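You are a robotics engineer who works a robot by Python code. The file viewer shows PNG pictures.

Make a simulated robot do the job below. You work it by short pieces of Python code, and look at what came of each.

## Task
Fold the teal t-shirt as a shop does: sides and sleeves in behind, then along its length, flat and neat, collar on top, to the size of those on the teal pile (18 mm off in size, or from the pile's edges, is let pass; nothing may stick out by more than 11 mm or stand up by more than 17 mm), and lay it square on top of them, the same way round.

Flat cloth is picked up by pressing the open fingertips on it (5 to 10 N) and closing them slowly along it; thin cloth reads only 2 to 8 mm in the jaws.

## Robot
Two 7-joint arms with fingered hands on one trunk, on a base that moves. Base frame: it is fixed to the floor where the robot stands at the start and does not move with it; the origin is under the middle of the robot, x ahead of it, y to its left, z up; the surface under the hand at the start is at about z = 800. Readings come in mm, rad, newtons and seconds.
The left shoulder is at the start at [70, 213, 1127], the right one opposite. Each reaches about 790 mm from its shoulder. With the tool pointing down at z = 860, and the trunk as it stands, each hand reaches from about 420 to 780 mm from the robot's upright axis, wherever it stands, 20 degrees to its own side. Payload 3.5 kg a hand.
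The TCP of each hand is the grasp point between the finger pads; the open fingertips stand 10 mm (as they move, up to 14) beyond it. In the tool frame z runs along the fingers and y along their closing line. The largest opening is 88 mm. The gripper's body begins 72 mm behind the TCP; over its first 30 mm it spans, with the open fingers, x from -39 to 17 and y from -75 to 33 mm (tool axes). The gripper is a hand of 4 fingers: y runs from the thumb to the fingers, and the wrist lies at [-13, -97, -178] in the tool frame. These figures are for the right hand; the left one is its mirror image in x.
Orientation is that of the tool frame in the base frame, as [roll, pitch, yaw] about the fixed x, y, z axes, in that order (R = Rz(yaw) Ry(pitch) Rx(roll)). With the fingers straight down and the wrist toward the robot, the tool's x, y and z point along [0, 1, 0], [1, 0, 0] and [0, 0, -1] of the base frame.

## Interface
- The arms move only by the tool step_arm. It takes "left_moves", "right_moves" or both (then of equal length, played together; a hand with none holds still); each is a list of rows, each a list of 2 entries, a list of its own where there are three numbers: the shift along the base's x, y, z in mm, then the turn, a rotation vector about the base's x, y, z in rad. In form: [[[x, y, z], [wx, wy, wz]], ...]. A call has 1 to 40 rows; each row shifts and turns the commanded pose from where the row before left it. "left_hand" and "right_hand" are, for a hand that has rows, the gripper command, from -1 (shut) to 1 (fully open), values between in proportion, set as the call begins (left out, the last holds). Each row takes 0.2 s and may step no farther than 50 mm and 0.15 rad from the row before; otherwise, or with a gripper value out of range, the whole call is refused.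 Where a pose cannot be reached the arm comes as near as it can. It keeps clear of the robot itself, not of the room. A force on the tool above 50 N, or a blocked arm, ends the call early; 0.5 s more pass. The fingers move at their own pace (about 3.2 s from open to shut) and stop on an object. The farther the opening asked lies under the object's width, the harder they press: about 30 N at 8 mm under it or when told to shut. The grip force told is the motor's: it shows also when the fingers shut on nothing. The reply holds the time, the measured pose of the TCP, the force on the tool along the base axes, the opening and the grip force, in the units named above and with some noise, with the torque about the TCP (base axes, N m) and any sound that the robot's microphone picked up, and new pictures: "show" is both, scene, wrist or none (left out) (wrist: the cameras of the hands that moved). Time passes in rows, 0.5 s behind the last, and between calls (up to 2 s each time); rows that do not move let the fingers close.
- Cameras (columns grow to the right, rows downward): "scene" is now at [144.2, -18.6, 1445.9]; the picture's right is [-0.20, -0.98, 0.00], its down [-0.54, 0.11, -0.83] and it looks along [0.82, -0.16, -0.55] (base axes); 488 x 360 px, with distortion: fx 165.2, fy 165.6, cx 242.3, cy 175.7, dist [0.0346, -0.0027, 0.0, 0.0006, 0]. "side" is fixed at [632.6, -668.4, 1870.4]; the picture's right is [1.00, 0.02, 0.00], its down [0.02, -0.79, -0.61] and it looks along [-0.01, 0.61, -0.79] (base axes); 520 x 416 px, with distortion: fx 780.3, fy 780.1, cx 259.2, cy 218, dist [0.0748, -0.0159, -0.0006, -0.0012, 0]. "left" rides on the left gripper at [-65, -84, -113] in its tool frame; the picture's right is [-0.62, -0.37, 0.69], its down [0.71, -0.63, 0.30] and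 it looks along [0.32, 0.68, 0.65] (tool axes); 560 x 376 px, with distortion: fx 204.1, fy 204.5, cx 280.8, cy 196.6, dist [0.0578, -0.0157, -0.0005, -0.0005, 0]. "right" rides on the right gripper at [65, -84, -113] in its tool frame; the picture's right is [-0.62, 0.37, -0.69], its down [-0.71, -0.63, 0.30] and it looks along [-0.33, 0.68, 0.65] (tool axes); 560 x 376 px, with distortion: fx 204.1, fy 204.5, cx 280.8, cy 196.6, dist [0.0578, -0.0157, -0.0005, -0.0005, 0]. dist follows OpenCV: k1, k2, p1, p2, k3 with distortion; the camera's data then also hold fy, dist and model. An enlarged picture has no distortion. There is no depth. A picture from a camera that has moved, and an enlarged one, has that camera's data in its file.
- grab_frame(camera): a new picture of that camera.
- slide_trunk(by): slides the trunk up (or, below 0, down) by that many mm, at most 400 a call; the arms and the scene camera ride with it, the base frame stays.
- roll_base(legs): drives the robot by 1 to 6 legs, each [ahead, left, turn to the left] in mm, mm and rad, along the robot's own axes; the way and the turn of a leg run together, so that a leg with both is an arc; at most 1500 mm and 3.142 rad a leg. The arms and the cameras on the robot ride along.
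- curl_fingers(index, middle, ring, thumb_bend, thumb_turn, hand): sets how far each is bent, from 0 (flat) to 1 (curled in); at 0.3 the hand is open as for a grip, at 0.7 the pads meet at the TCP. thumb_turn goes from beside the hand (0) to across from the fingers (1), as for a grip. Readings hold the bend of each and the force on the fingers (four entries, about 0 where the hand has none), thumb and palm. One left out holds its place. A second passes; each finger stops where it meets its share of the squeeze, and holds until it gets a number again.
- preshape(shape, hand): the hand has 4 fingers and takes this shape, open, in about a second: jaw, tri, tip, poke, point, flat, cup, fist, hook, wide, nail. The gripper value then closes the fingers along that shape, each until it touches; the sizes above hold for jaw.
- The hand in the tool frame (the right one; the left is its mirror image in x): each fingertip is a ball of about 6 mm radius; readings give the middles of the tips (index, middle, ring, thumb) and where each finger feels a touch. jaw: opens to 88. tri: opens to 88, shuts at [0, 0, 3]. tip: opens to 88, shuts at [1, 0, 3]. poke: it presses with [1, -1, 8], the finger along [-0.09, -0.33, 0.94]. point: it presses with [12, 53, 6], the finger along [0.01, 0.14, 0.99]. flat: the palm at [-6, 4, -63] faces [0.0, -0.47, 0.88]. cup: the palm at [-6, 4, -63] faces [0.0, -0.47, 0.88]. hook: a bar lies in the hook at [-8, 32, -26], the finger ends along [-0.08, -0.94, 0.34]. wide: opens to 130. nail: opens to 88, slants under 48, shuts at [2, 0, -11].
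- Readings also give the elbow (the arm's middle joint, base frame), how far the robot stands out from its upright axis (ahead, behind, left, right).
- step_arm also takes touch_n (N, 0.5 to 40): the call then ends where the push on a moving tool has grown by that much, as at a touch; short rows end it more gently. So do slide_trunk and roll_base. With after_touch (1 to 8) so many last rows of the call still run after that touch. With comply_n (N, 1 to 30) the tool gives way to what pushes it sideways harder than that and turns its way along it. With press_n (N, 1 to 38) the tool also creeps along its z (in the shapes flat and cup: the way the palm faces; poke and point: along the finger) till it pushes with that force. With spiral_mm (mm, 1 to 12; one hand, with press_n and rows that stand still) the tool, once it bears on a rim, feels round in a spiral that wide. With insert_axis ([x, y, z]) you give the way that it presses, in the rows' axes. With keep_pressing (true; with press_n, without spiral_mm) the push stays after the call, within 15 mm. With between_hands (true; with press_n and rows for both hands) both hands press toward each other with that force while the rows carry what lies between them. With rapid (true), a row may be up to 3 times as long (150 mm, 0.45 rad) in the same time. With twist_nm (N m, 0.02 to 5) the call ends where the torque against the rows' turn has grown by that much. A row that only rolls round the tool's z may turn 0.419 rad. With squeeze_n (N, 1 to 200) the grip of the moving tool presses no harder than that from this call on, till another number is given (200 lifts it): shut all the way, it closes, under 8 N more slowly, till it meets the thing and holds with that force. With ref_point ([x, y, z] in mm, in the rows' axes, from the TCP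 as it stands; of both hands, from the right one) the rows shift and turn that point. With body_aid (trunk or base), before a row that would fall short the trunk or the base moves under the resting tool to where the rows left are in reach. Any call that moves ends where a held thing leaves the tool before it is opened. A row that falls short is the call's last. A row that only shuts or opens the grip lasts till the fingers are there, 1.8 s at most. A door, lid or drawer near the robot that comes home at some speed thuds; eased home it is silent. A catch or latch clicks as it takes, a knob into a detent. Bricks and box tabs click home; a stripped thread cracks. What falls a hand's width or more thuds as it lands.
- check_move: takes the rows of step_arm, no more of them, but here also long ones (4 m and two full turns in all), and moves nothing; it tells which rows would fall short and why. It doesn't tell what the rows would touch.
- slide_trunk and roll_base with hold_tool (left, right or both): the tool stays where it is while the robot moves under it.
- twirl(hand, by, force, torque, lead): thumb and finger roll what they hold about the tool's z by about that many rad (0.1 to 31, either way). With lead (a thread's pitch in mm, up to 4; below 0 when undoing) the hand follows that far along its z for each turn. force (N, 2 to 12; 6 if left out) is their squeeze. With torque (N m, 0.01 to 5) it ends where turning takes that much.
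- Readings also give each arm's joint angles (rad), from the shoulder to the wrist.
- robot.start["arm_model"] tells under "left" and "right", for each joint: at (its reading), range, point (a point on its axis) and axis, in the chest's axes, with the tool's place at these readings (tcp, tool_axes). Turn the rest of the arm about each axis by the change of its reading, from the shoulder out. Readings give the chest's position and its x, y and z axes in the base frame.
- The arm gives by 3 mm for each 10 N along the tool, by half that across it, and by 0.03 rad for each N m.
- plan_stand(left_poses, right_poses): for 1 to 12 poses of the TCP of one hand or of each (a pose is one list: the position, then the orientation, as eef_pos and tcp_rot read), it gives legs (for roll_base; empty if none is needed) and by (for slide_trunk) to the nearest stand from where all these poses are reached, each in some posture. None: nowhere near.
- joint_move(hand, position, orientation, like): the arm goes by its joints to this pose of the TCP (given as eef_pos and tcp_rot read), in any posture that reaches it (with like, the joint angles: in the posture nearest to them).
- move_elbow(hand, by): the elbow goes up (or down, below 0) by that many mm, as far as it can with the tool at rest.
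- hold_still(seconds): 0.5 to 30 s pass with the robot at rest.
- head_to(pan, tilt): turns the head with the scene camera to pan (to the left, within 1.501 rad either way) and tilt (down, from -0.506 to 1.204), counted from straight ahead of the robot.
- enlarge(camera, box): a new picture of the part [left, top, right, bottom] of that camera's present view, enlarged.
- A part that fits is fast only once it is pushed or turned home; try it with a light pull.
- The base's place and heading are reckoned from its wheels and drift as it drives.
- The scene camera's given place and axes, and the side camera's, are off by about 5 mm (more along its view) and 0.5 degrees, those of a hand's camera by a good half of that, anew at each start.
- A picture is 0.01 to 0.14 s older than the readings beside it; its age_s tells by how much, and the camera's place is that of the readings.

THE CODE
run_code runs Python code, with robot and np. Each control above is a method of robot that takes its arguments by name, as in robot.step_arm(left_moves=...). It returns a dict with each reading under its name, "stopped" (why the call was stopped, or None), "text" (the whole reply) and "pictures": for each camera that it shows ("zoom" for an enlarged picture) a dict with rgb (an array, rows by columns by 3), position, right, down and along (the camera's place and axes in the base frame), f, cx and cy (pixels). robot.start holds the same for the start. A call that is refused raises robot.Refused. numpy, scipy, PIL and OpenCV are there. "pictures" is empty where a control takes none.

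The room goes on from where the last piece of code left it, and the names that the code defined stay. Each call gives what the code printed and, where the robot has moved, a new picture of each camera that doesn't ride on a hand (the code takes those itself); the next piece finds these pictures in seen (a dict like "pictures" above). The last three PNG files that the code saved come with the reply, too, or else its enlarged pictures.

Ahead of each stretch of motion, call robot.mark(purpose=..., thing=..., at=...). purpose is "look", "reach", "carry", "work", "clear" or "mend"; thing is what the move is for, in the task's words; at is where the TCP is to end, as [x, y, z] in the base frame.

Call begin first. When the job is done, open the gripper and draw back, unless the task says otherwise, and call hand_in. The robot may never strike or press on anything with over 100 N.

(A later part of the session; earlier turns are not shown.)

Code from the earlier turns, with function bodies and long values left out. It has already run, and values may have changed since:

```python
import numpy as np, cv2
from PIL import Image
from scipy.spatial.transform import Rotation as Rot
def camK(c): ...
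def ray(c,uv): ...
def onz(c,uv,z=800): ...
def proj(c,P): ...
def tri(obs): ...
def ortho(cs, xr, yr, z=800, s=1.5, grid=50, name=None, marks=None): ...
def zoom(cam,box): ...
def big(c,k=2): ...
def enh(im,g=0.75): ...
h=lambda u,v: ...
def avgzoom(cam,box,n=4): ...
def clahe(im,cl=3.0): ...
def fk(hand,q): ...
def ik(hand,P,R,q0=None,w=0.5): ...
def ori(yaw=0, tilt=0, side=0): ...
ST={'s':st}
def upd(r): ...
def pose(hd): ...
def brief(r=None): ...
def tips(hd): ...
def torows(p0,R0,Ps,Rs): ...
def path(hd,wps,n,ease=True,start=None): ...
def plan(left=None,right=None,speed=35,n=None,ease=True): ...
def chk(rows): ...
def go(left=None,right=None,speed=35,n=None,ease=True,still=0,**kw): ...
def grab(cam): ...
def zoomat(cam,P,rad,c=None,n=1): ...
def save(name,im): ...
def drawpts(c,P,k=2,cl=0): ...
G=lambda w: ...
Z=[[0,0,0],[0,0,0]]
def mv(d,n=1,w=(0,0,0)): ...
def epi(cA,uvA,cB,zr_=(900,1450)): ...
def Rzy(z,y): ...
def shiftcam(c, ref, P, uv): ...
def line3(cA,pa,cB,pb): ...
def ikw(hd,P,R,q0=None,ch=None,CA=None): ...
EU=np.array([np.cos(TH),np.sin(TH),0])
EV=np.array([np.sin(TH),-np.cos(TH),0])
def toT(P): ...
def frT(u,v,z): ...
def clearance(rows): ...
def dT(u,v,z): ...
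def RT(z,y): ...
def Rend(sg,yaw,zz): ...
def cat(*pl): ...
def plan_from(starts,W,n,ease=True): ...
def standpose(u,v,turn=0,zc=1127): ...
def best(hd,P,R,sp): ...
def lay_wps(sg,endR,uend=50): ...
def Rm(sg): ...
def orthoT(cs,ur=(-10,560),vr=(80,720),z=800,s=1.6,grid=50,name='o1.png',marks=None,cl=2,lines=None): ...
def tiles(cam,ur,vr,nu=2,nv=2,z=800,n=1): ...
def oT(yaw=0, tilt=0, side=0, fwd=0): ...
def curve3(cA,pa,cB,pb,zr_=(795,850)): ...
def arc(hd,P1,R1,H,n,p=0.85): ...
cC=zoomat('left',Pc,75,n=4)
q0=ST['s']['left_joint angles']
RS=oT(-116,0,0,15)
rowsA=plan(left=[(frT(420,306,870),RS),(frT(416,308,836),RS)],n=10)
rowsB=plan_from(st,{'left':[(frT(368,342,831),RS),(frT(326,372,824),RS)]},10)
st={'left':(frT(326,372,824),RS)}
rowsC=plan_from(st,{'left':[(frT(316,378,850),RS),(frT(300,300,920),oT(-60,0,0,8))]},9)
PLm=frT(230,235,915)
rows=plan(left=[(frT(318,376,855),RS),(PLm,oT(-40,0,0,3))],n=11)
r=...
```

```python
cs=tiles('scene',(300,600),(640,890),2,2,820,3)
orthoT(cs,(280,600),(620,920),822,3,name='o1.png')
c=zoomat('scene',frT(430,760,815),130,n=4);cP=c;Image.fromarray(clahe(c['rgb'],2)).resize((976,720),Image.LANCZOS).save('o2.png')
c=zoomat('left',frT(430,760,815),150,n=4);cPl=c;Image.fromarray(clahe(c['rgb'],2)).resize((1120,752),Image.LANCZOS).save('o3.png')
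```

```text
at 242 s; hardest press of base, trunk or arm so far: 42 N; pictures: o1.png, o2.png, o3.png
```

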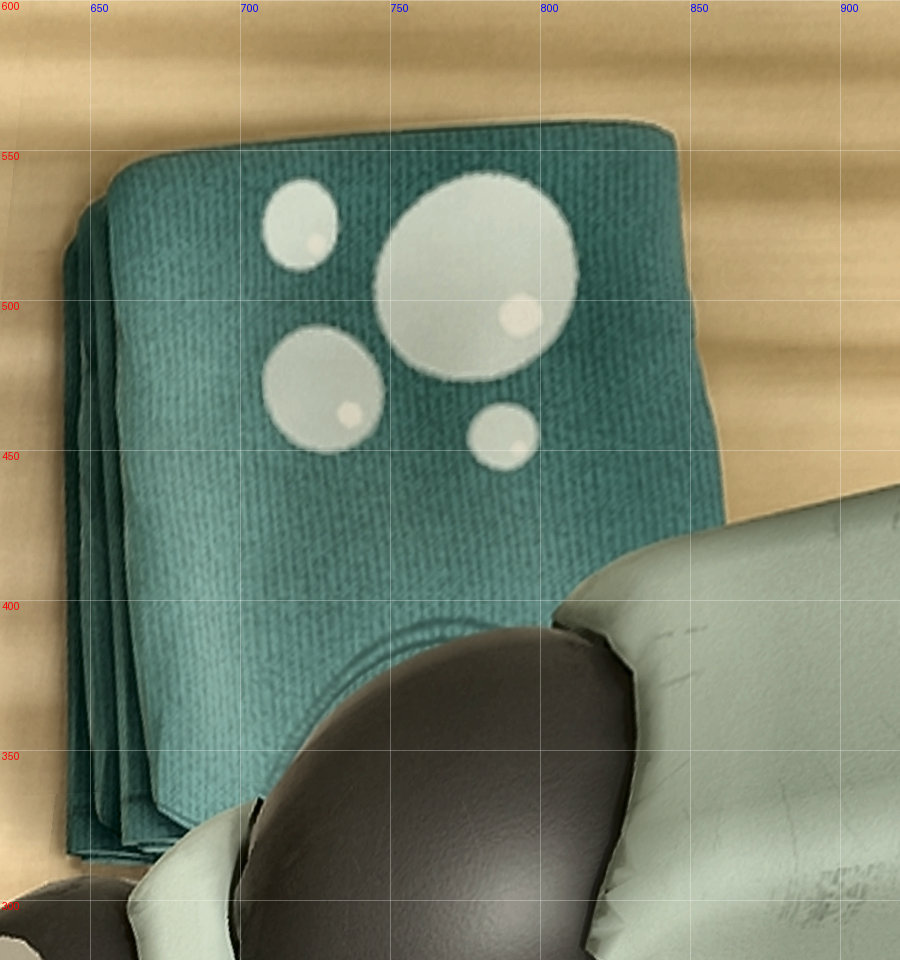

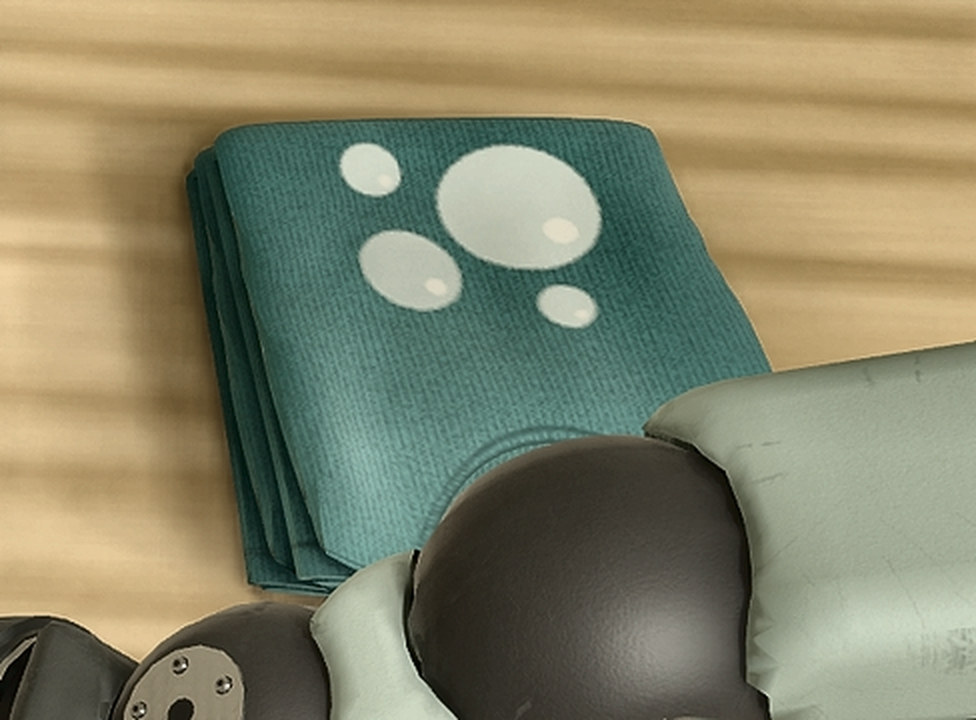

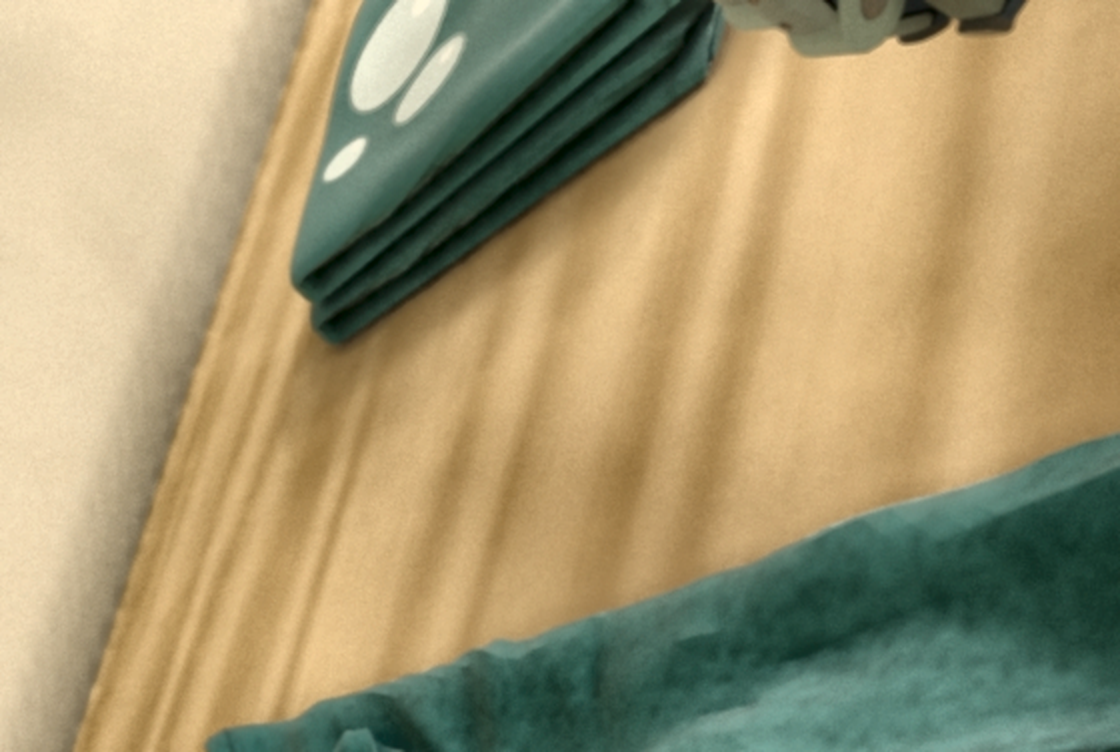

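```python
RhL=oT(-12,3,0,0);RhR=oT(12,3,0,0)
def lean(R,hd,a):
    # lean the wrist outward by a degrees about the tool's closing line
    s=1 if hd=='left' else -1
    return R@Rot.from_euler('y',s*a,degrees=True).as_matrix()
for hd,R in (('left',RhL),('right',RhR)):
    Rl=lean(R,hd,5);print(hd,np.round([Rl[:,2]@EU,Rl[:,2]@EV,Rl[2,2]],2))
for ub in (-250,-280,-310):
  for vb in (370,418):
    for zc in (1166,1230):
      sp=standpose(ub,vb,0,zc);o=[]
      for hd,P,R in (('left',frT(76,254,812),RhL),('right',frT(74,398,809),RhR)):
        q,e,p_=ikw(hd,P,R,ST['s'][hd+'_joint angles'],*sp);o.append((np.round(q,2).tolist(),e,toT(p_).round().tolist()))
      print(ub,vb,zc);[print('   ',x) for x in o]
```

```text
left [ 0.07 -0.07 -0.99]
right [ 0.07  0.07 -0.99]
-250 370 1166
    ([1.78, -0.11, 0.55, 2.46, 1.23, 1.14, 0.86], np.float64(0.1), [[107.0, 204.0, 1204.0], [-25.0, 220.0, 985.0]])
    ([0.7, 0.61, 1.54, 2.33, -0.08, 1.59, -1.79], np.float64(0.0), [[-16.0, 727.0, 969.0], [-28.0, 432.0, 981.0]])
-250 370 1230
    ([1.51, 0.45, 0.48, 2.28, -0.1, 1.28, -0.9], np.float64(0.0), [[86.0, 39.0, 1190.0], [-25.0, 220.0, 985.0]])
    ([0.91, 0.54, 1.28, 2.15, 0.26, 1.44, -1.22], np.float64(0.0), [[23.0, 711.0, 1060.0], [-27.0, 432.0, 981.0]])
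-250 418 1166
    ([1.71, -0.33, -0.49, 2.48, -1.44, 1.19, -1.03], np.float64(2.3), [[101.0, 287.0, 1181.0], [-23.0, 220.0, 983.0]])
    ([1.72, -0.37, 0.88, 2.16, 1.39, 0.79, 0.88], np.float64(0.0), [[84.0, 504.0, 1190.0], [-27.0, 432.0, 982.0]])
-250 418 1230
    ([1.46, 0.64, 0.29, 2.29, -0.82, 1.13, -1.62], np.float64(0.0), [[53.0, 34.0, 1176.0], [-25.0, 220.0, 985.0]])
    ([0.79, 0.4, 1.41, 2.05, 0.25, 1.5, -1.33], np.float64(0.0), [[14.0, 719.0, 1028.0], [-28.0, 432.0, 981.0]])
-280 370 1166
    ([1.8, 0.29, 0.65, 2.39, 0.82, 1.09, 0.08], np.float64(0.0), [[72.0, 89.0, 1209.0], [-25.0, 220.0, 985.0]])
    ([1.68, -0.06, 0.88, 2.22, 1.31, 0.93, 0.6], np.float64(0.0), [[80.0, 542.0, 1181.0], [-27.0, 432.0, 982.0]])
-280 370 1230
    ([1.5, 0.54, 0.64, 2.21, 0.15, 1.18, -0.82], np.float64(0.0), [[46.0, 18.0, 1188.0], [-25.0, 220.0, 985.0]])
    ([0.88, 0.53, 1.46, 2.08, 0.61, 1.36, -1.02], np.float64(0.0), [[-8.0, 707.0, 1057.0], [-27.0, 432.0, 981.0]])
-280 418 1166
    ([1.83, 0.69, 0.45, 2.42, 0.14, 1.08, -0.82], np.float64(0.0), [[21.0, 27.0, 1202.0], [-25.0, 220.0, 985.0]])
    ([1.68, -0.2, 0.94, 2.09, 1.33, 0.83, 0.61], np.float64(0.0), [[71.0, 549.0, 1180.0], [-27.0, 432.0, 982.0]])
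-280 418 1230
    ([1.58, 0.64, 0.37, 2.23, -0.36, 1.07, -1.21], np.float64(0.0), [[30.0, 37.0, 1206.0], [-25.0, 220.0, 985.0]])
    ([0.75, 0.4, 1.56, 1.98, 0.45, 1.43, -1.27], np.float64(0.0), [[-20.0, 719.0, 1024.0], [-27.0, 432.0, 981.0]])
-310 370 1166
    ([1.82, 0.39, 0.65, 2.3, 0.63, 1.0, -0.2], np.float64(0.0), [[33.0, 60.0, 1213.0], [-25.0, 220.0, 985.0]])
    ([1.63, 0.11, 0.97, 2.14, 1.2, 0.93, 0.26], np.float64(0.0), [[53.0, 592.0, 1169.0], [-27.0, 432.0, 982.0]])
-310 370 1230
    ([1.55, 0.51, 0.66, 2.13, 0.26, 1.07, -0.71], np.float64(0.0), [[22.0, 28.0, 1202.0], [-25.0, 220.0, 985.0]])
    ([1.18, 0.39, 1.23, 1.98, 0.89, 1.19, -0.5], np.float64(0.0), [[15.0, 669.0, 1114.0], [-27.0, 432.0, 981.0]])
-310 418 1166
    ([1.87, 0.65, 0.49, 2.33, 0.24, 0.97, -0.72], np.float64(0.0), [[-4.0, 36.0, 1213.0], [-25.0, 220.0, 985.0]])
    ([1.63, -0.06, 1.01, 2.01, 1.25, 0.85, 0.34], np.float64(0.0), [[51.0, 588.0, 1169.0], [-27.0, 432.0, 982.0]])
-310 418 1230
    ([1.62, 0.63, 0.45, 2.16, -0.11, 0.99, -1.02], np.float64(0.0), [[3.0, 40.0, 1217.0], [-25.0, 220.0, 985.0]])
    ([1.07, 0.24, 1.39, 1.85, 1.08, 1.23, -0.45], np.float64(0.0), [[12.0, 673.0, 1084.0], [-27.0, 432.0, 981.0]])
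at 242 s; hardest press of base, trunk or arm so far: 42 N; pictures: none, as the robot has not moved
```

```python
qL=[1.6,0.2,0.5,1.0,0,-0.2,-0.5];qR=[1.6,0.2,0.5,1.0,0,-0.2,-0.5]
for vb in (340,370,418):
  for zc in (1100,1166):
    for tl in (0,6,12):
      sp=standpose(-192,vb,0,zc);o=[]
      for hd,P,R,q0 in (('left',frT(520,258,818),lean(oT(-12,tl),'left',4),qL),('right',frT(527,404,815),lean(oT(12,tl),'right',4),qR)):
        q,e,p_=ikw(hd,P,R,q0,*sp);o.append((np.round(q,2).tolist(),float(e)))
      print(vb,zc,tl,o)
print({k:v for k,v in ST['s'].items() if 'stand' in k or 'robot' in k or 'base' in k})
```

```text
340 1100 0 [([1.72, -0.12, 0.38, 0.68, 0.34, -0.34, -0.41], 0.0), ([1.63, -0.19, 0.3, 0.5, 0.31, -0.44, -0.36], 0.0)]
340 1100 6 [([1.77, -0.05, 0.45, 0.87, 0.32, -0.11, -0.43], 0.0), ([1.71, -0.12, 0.43, 0.74, 0.34, -0.17, -0.41], 0.0)]
340 1100 12 [([1.79, -0.01, 0.48, 1.0, 0.29, 0.09, -0.44], 0.0), ([1.75, -0.06, 0.48, 0.9, 0.31, 0.04, -0.43], 0.0)]
340 1166 0 [([1.47, -0.17, 0.26, 0.4, 0.26, -0.39, -0.36], 0.0), ([1.36, -0.23, -0.16, 0.2, 0.0, -0.53, 0.06], 5.3)]
340 1166 6 [([1.56, -0.09, 0.42, 0.67, 0.28, -0.1, -0.45], 0.0), ([1.48, -0.17, 0.36, 0.47, 0.28, -0.2, -0.42], 0.0)]
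340 1166 12 [([1.59, -0.04, 0.46, 0.82, 0.24, 0.11, -0.47], 0.0), ([1.54, -0.1, 0.45, 0.69, 0.26, 0.05, -0.46], 0.0)]
370 1100 0 [([1.75, -0.05, 0.38, 0.76, 0.31, -0.31, -0.44], 0.0), ([1.54, -0.29, 0.1, 0.31, 0.22, -0.57, -0.16], 0.0)]
370 1100 6 [([1.79, 0.01, 0.43, 0.93, 0.28, -0.09, -0.46], 0.0), ([1.67, -0.2, 0.41, 0.63, 0.37, -0.22, -0.38], 0.0)]
370 1100 12 [([1.81, 0.06, 0.46, 1.05, 0.24, 0.1, -0.47], 0.0), ([1.71, -0.14, 0.49, 0.82, 0.35, 0.01, -0.4], 0.0)]
370 1166 0 [([1.53, -0.09, 0.33, 0.52, 0.26, -0.32, -0.44], 0.0), ([1.36, -0.29, -0.22, 0.2, 0.0, -0.53, 0.14], 11.8)]
370 1166 6 [([1.59, -0.02, 0.42, 0.74, 0.24, -0.08, -0.48], 0.0), ([1.36, -0.29, 0.01, 0.24, 0.16, -0.37, -0.09], 0.0)]
370 1166 12 [([1.62, 0.03, 0.44, 0.88, 0.19, 0.12, -0.5], 0.0), ([1.49, -0.19, 0.44, 0.56, 0.3, -0.0, -0.44], 0.0)]
418 1100 0 [([1.77, 0.06, 0.37, 0.82, 0.25, -0.29, -0.49], 0.0), ([1.47, -0.37, -0.24, 0.19, -0.0, -0.65, 0.23], 10.8)]
418 1100 6 [([1.81, 0.12, 0.4, 0.98, 0.21, -0.09, -0.51], 0.0), ([1.51, -0.37, 0.14, 0.3, 0.31, -0.44, -0.17], 0.4)]
418 1100 12 [([1.83, 0.16, 0.42, 1.09, 0.16, 0.09, -0.53], 0.0), ([1.63, -0.28, 0.45, 0.6, 0.41, -0.08, -0.36], 0.0)]
418 1166 0 [([1.57, 0.03, 0.35, 0.62, 0.2, -0.29, -0.5], 0.0), ([1.36, -0.37, -0.31, 0.2, 0.0, -0.52, 0.27], 24.7)]
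418 1166 6 [([1.62, 0.09, 0.4, 0.81, 0.17, -0.07, -0.53], 0.0), ([1.32, -0.37, -0.39, 0.17, 0.0, -0.44, 0.33], 12.5)]
418 1166 12 [([1.64, 0.13, 0.42, 0.93, 0.11, 0.11, -0.55], 0.0), ([1.12, -0.28, 2.5, 0.2, 0.03, 0.52, -2.62], 1.7)]
{'robot x, y, heading': [198.9, -75.9, 0.164], 'stands out': [490.0, 260.0, 500.0, 450.0], 'hardest press of base, trunk or arm so far': '42 N'}
at 242 s; hardest press of base, trunk or arm so far: 42 N; pictures: none, as the robot has not moved
```

```python
robot.mark(purpose='reach',thing='hem of the teal t-shirt',at=[float(x) for x in frT(74,398,812)])
r=upd(robot.roll_base(legs=[[-105,58,0]]));print(r['stopped']);brief()
b=ST['s']['robot x, y, heading'];print('base T',toT([b[0],b[1],0]).round(),toT(pose('left')[0]).round(),toT(pose('right')[0]).round())
cs=tiles('scene',(30,580),(180,480),3,2,803,2)
orthoT(cs,(20,600),(150,520),803,1.8,name='o1.png')
cS=tiles('side',(30,580),(180,480),2,1,803,2)
orthoT(cS,(20,600),(150,520),803,1.8,name='o2.png')
cR=tiles('right',(30,180),(200,460),1,2,803,2)
orthoT(cR,(20,220),(180,480),803,3,name='o3.png',grid=20)
```

```text
None
left [485.8 214.8 915. ] z [ 0.05  0.   -1.  ] y [ 0.86 -0.51  0.04] F [0.0, -0.5, 0.4] w 35.6 gf 0.1 ff [0.0, 0.1, 0.0, 0.0, 0.0, 0.0] q [2.36, 0.846, 0.374, 2.272, 0.229, 0.246, -1.208]
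right [459.5  -6.1 905. ] z [ 0.04  0.09 -1.  ] y [0.43 0.9  0.1 ] F [-0.1, -0.3, -0.3] w 25.5 gf 0.1 ff [0.0, 0.1, 0.0, 0.1, 0.0, 0.0] q [1.904, 0.663, 0.956, 2.372, 0.438, 0.499, -1.122]
t 243.7 base [85.3, -34.2, 0.162] chest [89.1, -34.8, 1166.7]
base T [-308.  360.    0.] [127. 178. 915.] [ 66. 392. 905.]
at 244 s; hardest press of base, trunk or arm so far: 42 N; pictures: scene, side, o1.png, o2.png, o3.png
```

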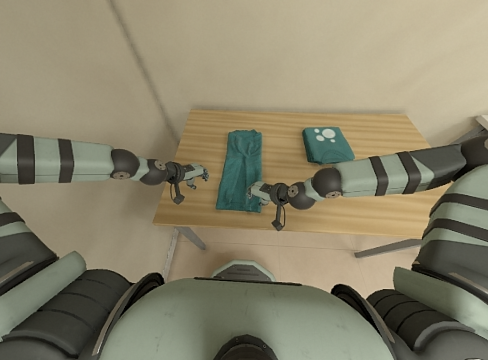

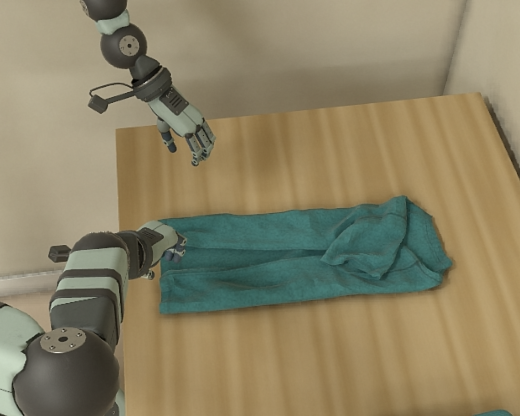

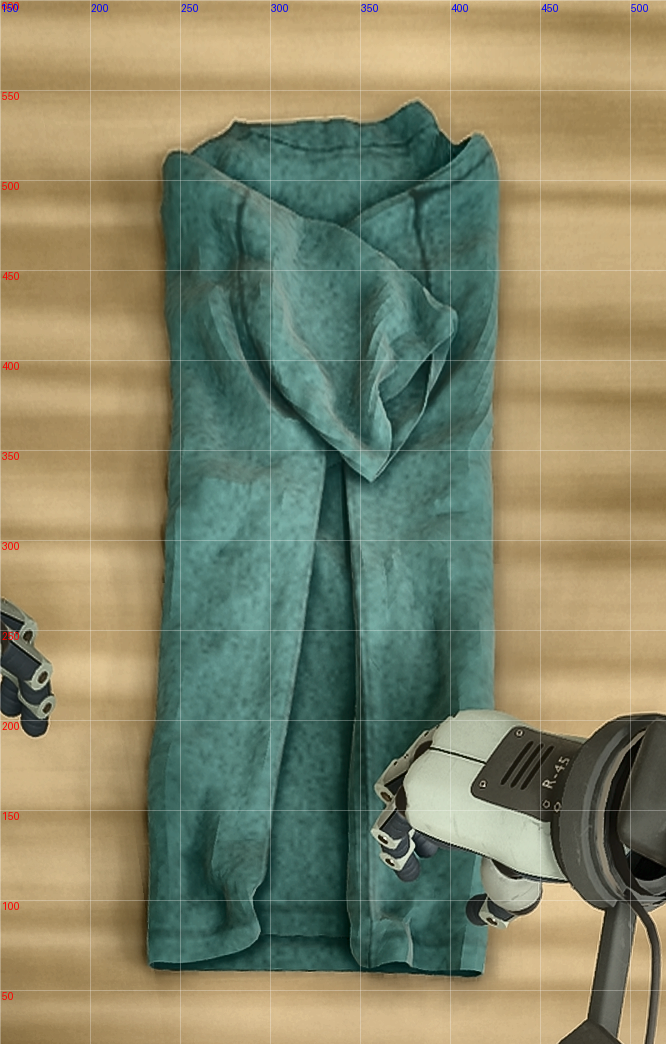

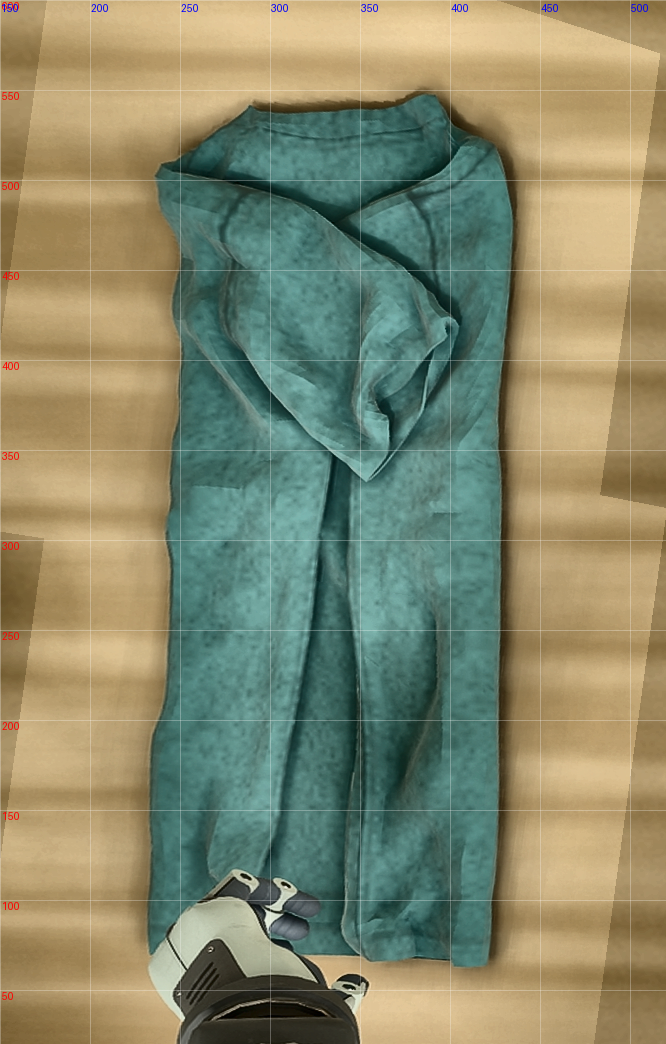

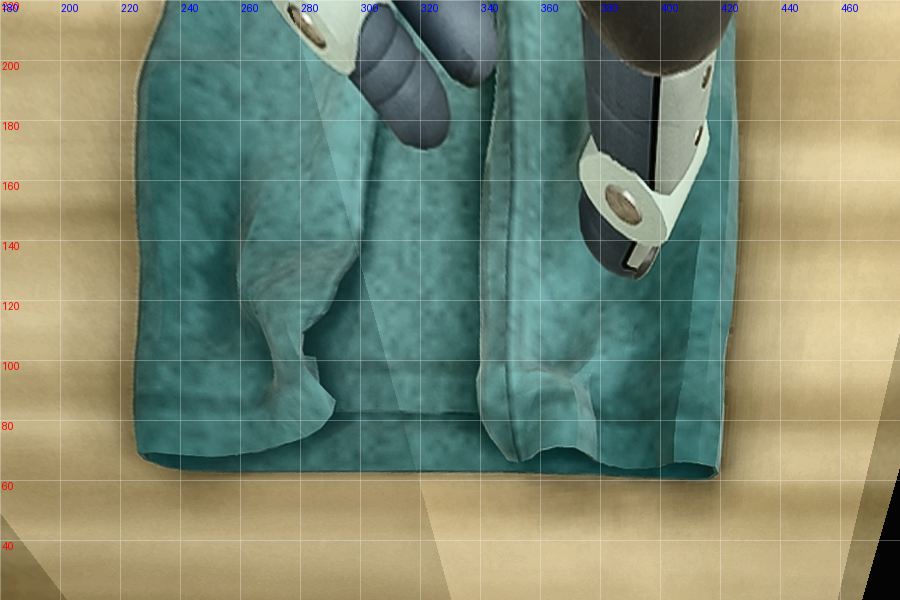

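```python
RhL=lean(oT(-13,3),'left',4);RhR=lean(oT(13,3),'right',4)
PL=frT(79,256,836);PR=frT(75,397,832)
rows=plan(left=[(frT(85,250,870),RhL),(PL,RhL)],right=[(frT(74,397,865),RhR),(PR,RhR)],n=10)
r=chk(rows);clearance(rows)
camL=PL+RhL@np.array([-65,-84,-113]);camR=PR+RhR@np.array([65,-84,-113]);print('camera gap',np.linalg.norm(camL-camR))
if 'every row' in r['text']:
    r=upd(robot.step_arm(**rows,left_hand=G(32),right_hand=G(32)));print(r['stopped']);brief()
    print(toT(tips('left')).round(),toT(tips('right')).round())
    cL=tiles('left',(30,140),(200,330),1,1,805,3)
    orthoT(cL,(20,160),(200,400),805,4,name='o1.png',grid=20,marks=toT(tips('left')))
    cR=tiles('right',(30,140),(320,450),1,1,801,2)
    orthoT(cR,(20,160),(260,460),801,4,name='o2.png',grid=20,marks=toT(tips('right')))
    c=zoomat('scene',frT(70,330,830),130,n=2);Image.fromarray(clahe(c['rgb'],2)).resize((976,720),Image.LANCZOS).save('o3.png')
```

```text
every row is in reach
left fingertips at the last pose, as now bent (base frame): [[474.0, 123.0, 834.0], [475.0, 137.0, 834.0], [477.0, 150.0, 839.0], [426.0, 131.0, 833.0]]
right fingertips at the last pose, as now bent (base frame): [[485.0, 1.0, 829.0], [489.0, -13.0, 830.0], [495.0, -25.0, 834.0], [451.0, -18.0, 828.0]]
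left min elbow/wrist v -59 (wall touch at -157) min z 1009 end q [2.01 0.02 0.57 2.35 0.77 0.9  0.26] err 0.0
right min elbow/wrist v 421 (wall touch at -157) min z 1005 end q [ 1.85 -0.08  0.85  2.22  1.18  0.8   0.49] err 0.0
camera gap 39.96931870453832
None
left [450.7 129.8 836.3] z [ 0.06  0.07 -1.  ] y [ 1.   -0.07  0.06] F [-0.1, 0.1, 0.7] w 32.8 gf 0.1 ff [0.1, 0.1, 0.0, 0.0, 0.0, 0.1] q [2.023, -0.017, 0.545, 2.361, 0.768, 0.918, 0.307]
right [468.9 -10.5 832. ] z [ 0.08 -0.04 -1.  ] y [0.93 0.37 0.05] F [0.0, -0.5, 0.6] w 32.0 gf 0.0 ff [0.1, 0.0, 0.1, 0.0, 0.0, 0.0] q [1.866, -0.112, 0.827, 2.231, 1.176, 0.796, 0.543]
t 246.1 base [85.4, -34.2, 0.162] chest [90.0, -35.0, 1167.3]
[[100. 266. 834.]
 [103. 252. 835.]
 [107. 238. 839.]
 [ 57. 251. 833.]] [[ 95. 389. 829.]
 [ 98. 401. 831.]
 [103. 415. 834.]
 [ 53. 403. 828.]]
Traceback (most recent call last):
  File "code99", line 10, in <module>
    orthoT(cL,(20,160),(200,400),805,4,name='o1.png',grid=20,marks=toT(tips('left')))
    ~~~~~~^^^^^^^^^^^^^^^^^^^^^^^^^^^^^^^^^^^^^^^^^^^^^^^^^^^^^^^^^^^^^^^^^^^^^^^^^^^
  File "code47", line 30, in orthoT
    for m in (marks or []):
              ^^^^^^^^^^^
ValueError: The truth value of an array with more than one element is ambiguous. Use a.any() or a.all()
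at 246 s; hardest press of base, trunk or arm so far: 42 N; pictures: scene, side, 905_zoom.png, 906_zoom.png, 907_zoom.png
```

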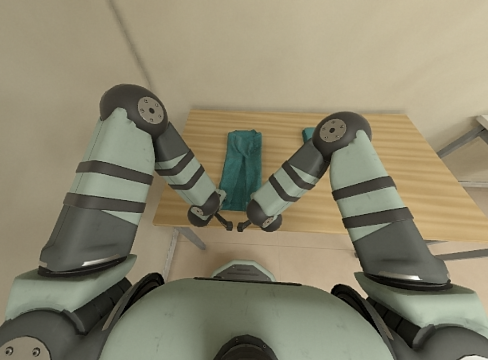

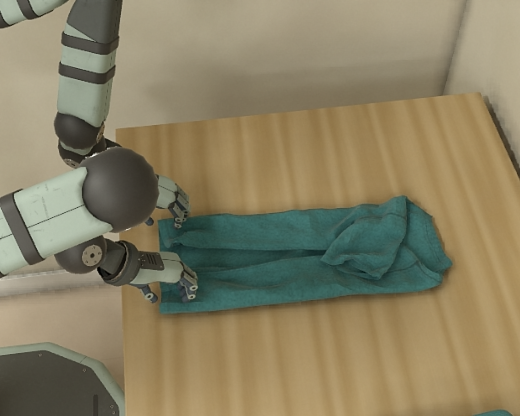

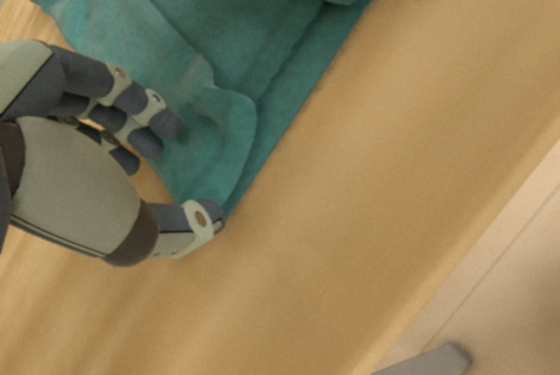

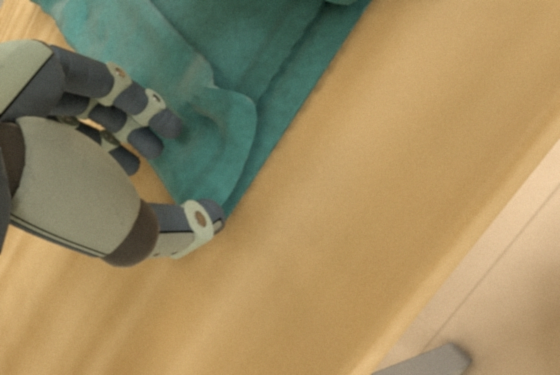

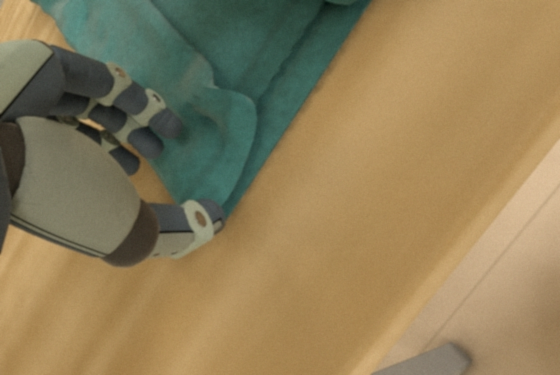

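```python
cL=tiles('left',(30,140),(200,330),1,1,805,3)
orthoT(cL,(20,160),(200,400),805,4,name='o1.png',grid=20,marks=toT(tips('left')).tolist())
cR=tiles('right',(30,140),(320,450),1,1,801,2)
orthoT(cR,(20,160),(260,460),801,4,name='o2.png',grid=20,marks=toT(tips('right')).tolist())
c=zoomat('scene',frT(70,330,830),130,n=2);Image.fromarray(clahe(c['rgb'],2)).resize((976,720),Image.LANCZOS).save('o3.png')
```

```text
at 246 s; hardest press of base, trunk or arm so far: 42 N; pictures: o1.png, o2.png, o3.png
```

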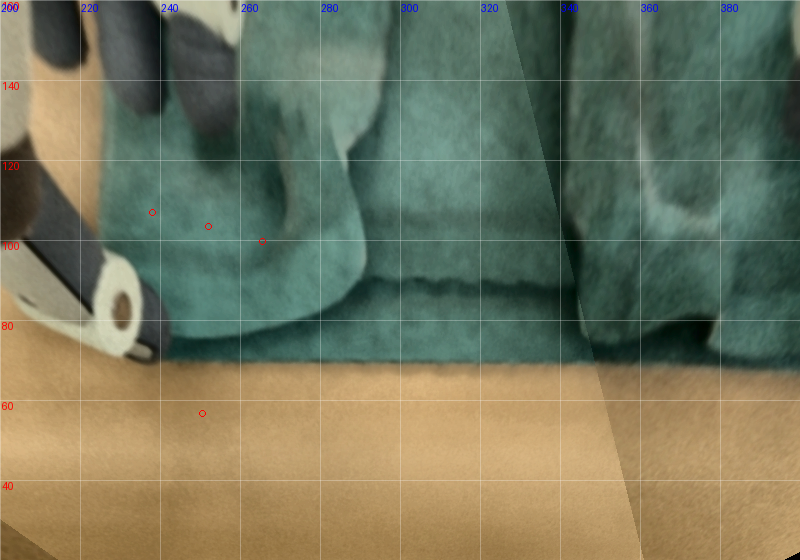

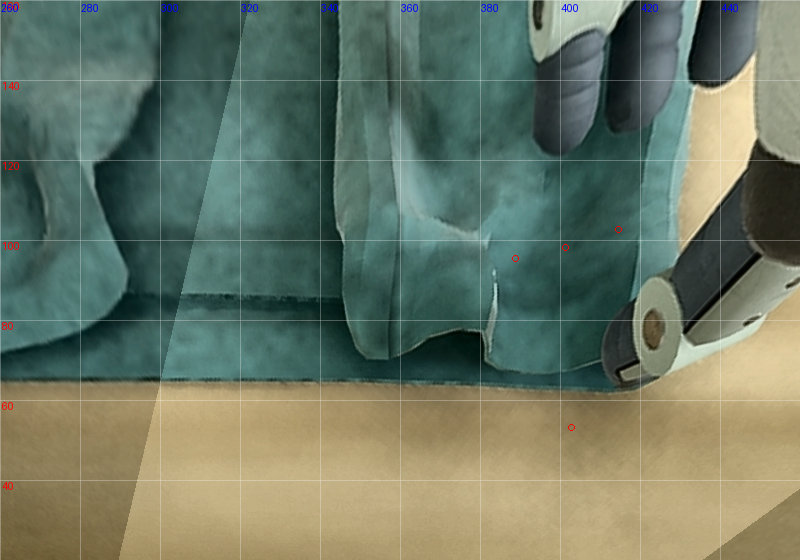

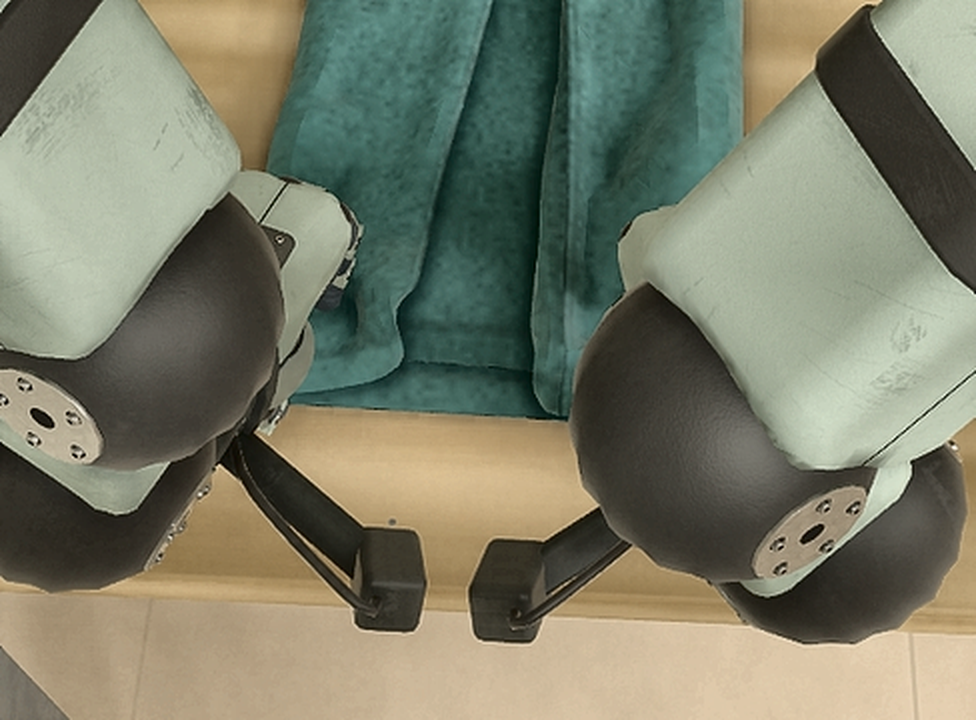

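```python
RhL=lean(oT(-13,2),'left',-3);RhR=lean(oT(13,2),'right',-3)
PL=frT(81,254,818);PR=frT(75,399,814)
rows=plan(left=[(PL,RhL)],right=[(PR,RhR)],n=4)
r=chk(rows)
if 'every row' in r['text']:
    r=upd(robot.step_arm(**rows));print(r['stopped'])
    r=upd(robot.step_arm(left_moves=[Z]*6,right_moves=[Z]*6,press_n=6));print(r['stopped']);brief()
    print(toT(tips('left')).round(),toT(tips('right')).round())
    c=zoomat('left',frT(80,254,810),55,n=2);Image.fromarray(clahe(c['rgb'],2)).resize((1120,752),Image.LANCZOS).save('o1.png')
    c=zoomat('right',frT(75,399,806),55,n=2);Image.fromarray(clahe(c['rgb'],2)).resize((1120,752),Image.LANCZOS).save('o2.png')
```

```text
every row is in reach
left fingertips at the last pose, as now bent (base frame): [[474.0, 125.0, 816.0], [475.0, 139.0, 815.0], [476.0, 153.0, 817.0], [429.0, 133.0, 815.0]]
right fingertips at the last pose, as now bent (base frame): [[488.0, 1.0, 811.0], [493.0, -12.0, 811.0], [499.0, -25.0, 813.0], [448.0, -21.0, 810.0]]
None
None
left [452.7 131.4 813.4] z [ 0.04 -0.05 -1.  ] y [ 1.   -0.06  0.04] F [-0.2, 0.0, 5.8] w 33.3 gf 0.2 ff [0.0, 0.1, 0.1, 0.0, 0.0, 0.0] q [1.937, 0.236, 0.459, 2.306, 0.347, 0.955, -0.206]
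right [470.  -11.8 810.4] z [ 0.02  0.06 -1.  ] y [0.93 0.38 0.04] F [0.2, -0.4, 6.0] w 32.5 gf 0.0 ff [0.0, 0.1, 0.0, 0.1, 0.0, 0.1] q [1.794, 0.068, 0.771, 2.213, 0.892, 0.923, 0.236]
t 248.9 base [85.4, -34.2, 0.162] chest [88.9, -35.1, 1167.2]
[[102. 265. 812.]
 [106. 251. 811.]
 [109. 237. 813.]
 [ 59. 250. 811.]] [[ 96. 389. 808.]
 [ 99. 402. 808.]
 [104. 416. 810.]
 [ 54. 404. 806.]]
at 249 s; hardest press of base, trunk or arm so far: 42 N; pictures: scene, side, o1.png, o2.png
```

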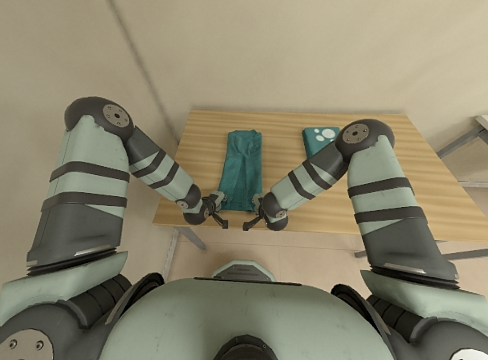

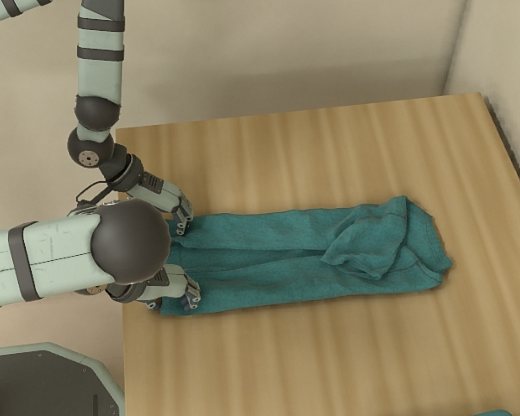

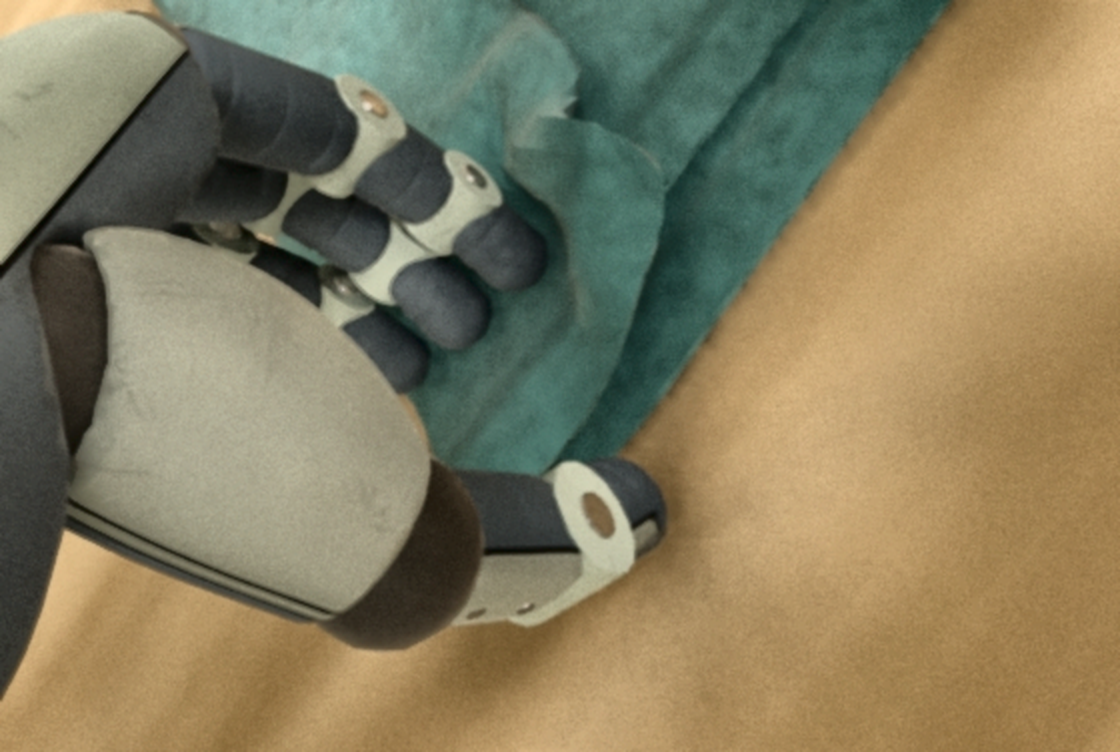

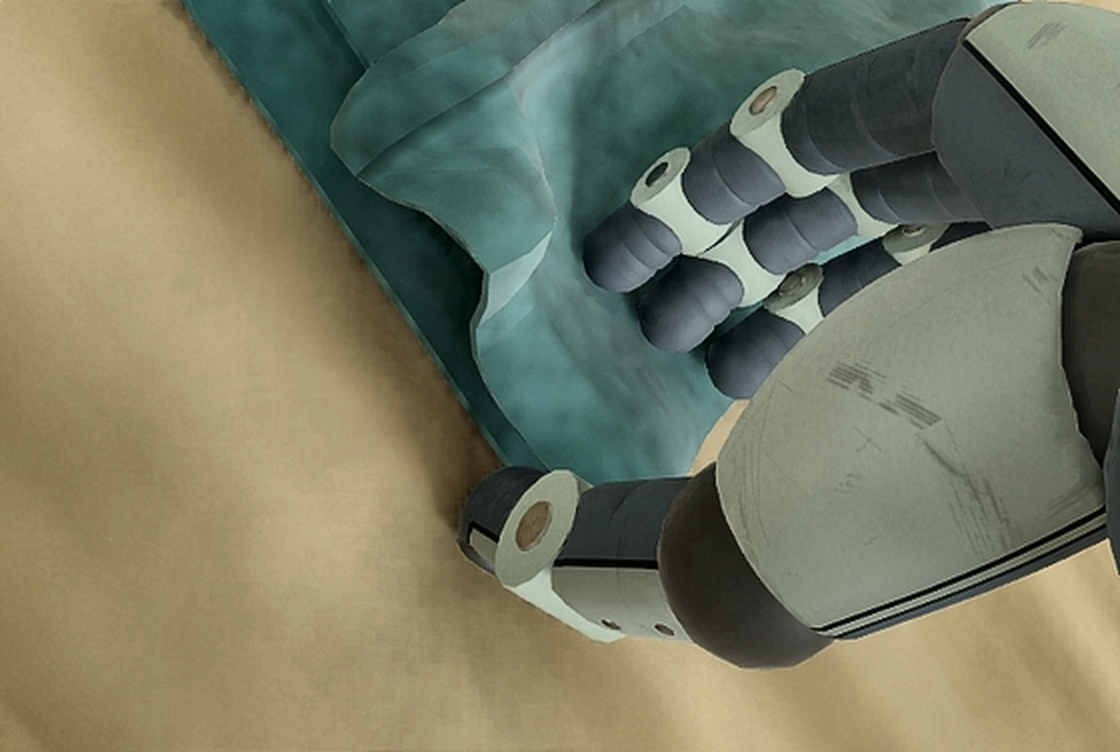

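```python
def ydir(hd):
    y=pose(hd)[1][:,1].copy();y[2]=0;return y/np.linalg.norm(y)
r=upd(robot.step_arm(left_moves=mv(12*ydir('left'),7)+[Z]*2,right_moves=mv(12*ydir('right'),7)+[Z]*2,press_n=6,left_hand=-1,right_hand=-1));print(r['stopped']);brief()
robot.mark(purpose='work',thing='hem half of the teal t-shirt (length fold)',at=[float(x) for x in frT(490,405,830)])
r=upd(robot.step_arm(left_moves=mv(dT(14,0,26),3),right_moves=mv(dT(14,0,26),3)));print(r['stopped']);brief()
print(toT(pose('left')[0]).round(),toT(pose('right')[0]).round())
c=zoomat('left',pose('left')[0],75,n=2);Image.fromarray(clahe(c['rgb'],2)).resize((1120,752),Image.LANCZOS).save('o1.png')
c=zoomat('right',pose('right')[0],75,n=2);Image.fromarray(clahe(c['rgb'],2)).resize((1120,752),Image.LANCZOS).save('o2.png')
c=zoomat('scene',frT(100,330,830),130,n=2);Image.fromarray(clahe(c['rgb'],2)).resize((976,720),Image.LANCZOS).save('o3.png')
```

```text
None
left [464.  129.9 814.7] z [ 0.03 -0.05 -1.  ] y [ 1.   -0.06  0.04] F [-3.1, 0.2, 4.4] w 0.0 gf 29.8 ff [0.1, 0.1, 0.1, 0.1, 0.1, 0.0] q [1.948, 0.232, 0.468, 2.271, 0.346, 0.908, -0.209]
right [481.   -8.6 811.8] z [ 0.02  0.06 -1.  ] y [0.93 0.38 0.04] F [0.5, -0.9, 4.4] w 0.0 gf 29.9 ff [0.1, 0.0, 0.1, 0.1, 0.0, 0.1] q [1.81, 0.089, 0.768, 2.182, 0.834, 0.885, 0.159]
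t 251.2 base [85.3, -34.2, 0.162] chest [89.1, -35.3, 1167.0]
None
left [477.6 132.9 838.4] z [ 0.03 -0.05 -1.  ] y [ 1.   -0.07  0.03] F [0.2, -0.2, 0.2] w 0.0 gf 29.8 ff [0.1, 0.0, 0.0, 0.1, 0.1, 0.0] q [2.042, 0.248, 0.485, 2.283, 0.377, 0.817, -0.185]
right [495.   -6.6 834.6] z [ 0.01  0.06 -1.  ] y [0.93 0.38 0.03] F [0.2, 0.1, 0.3] w 0.0 gf 30.1 ff [0.0, 0.0, 0.0, 0.0, 0.0, 0.1] q [1.887, 0.126, 0.794, 2.194, 0.82, 0.806, 0.127]
t 253.1 base [85.4, -34.2, 0.162] chest [90.2, -35.1, 1166.9]
[106. 257. 838.] [101. 398. 835.]
at 253 s; hardest press of base, trunk or arm so far: 42 N; pictures: scene, side, o1.png, o2.png, o3.png
```

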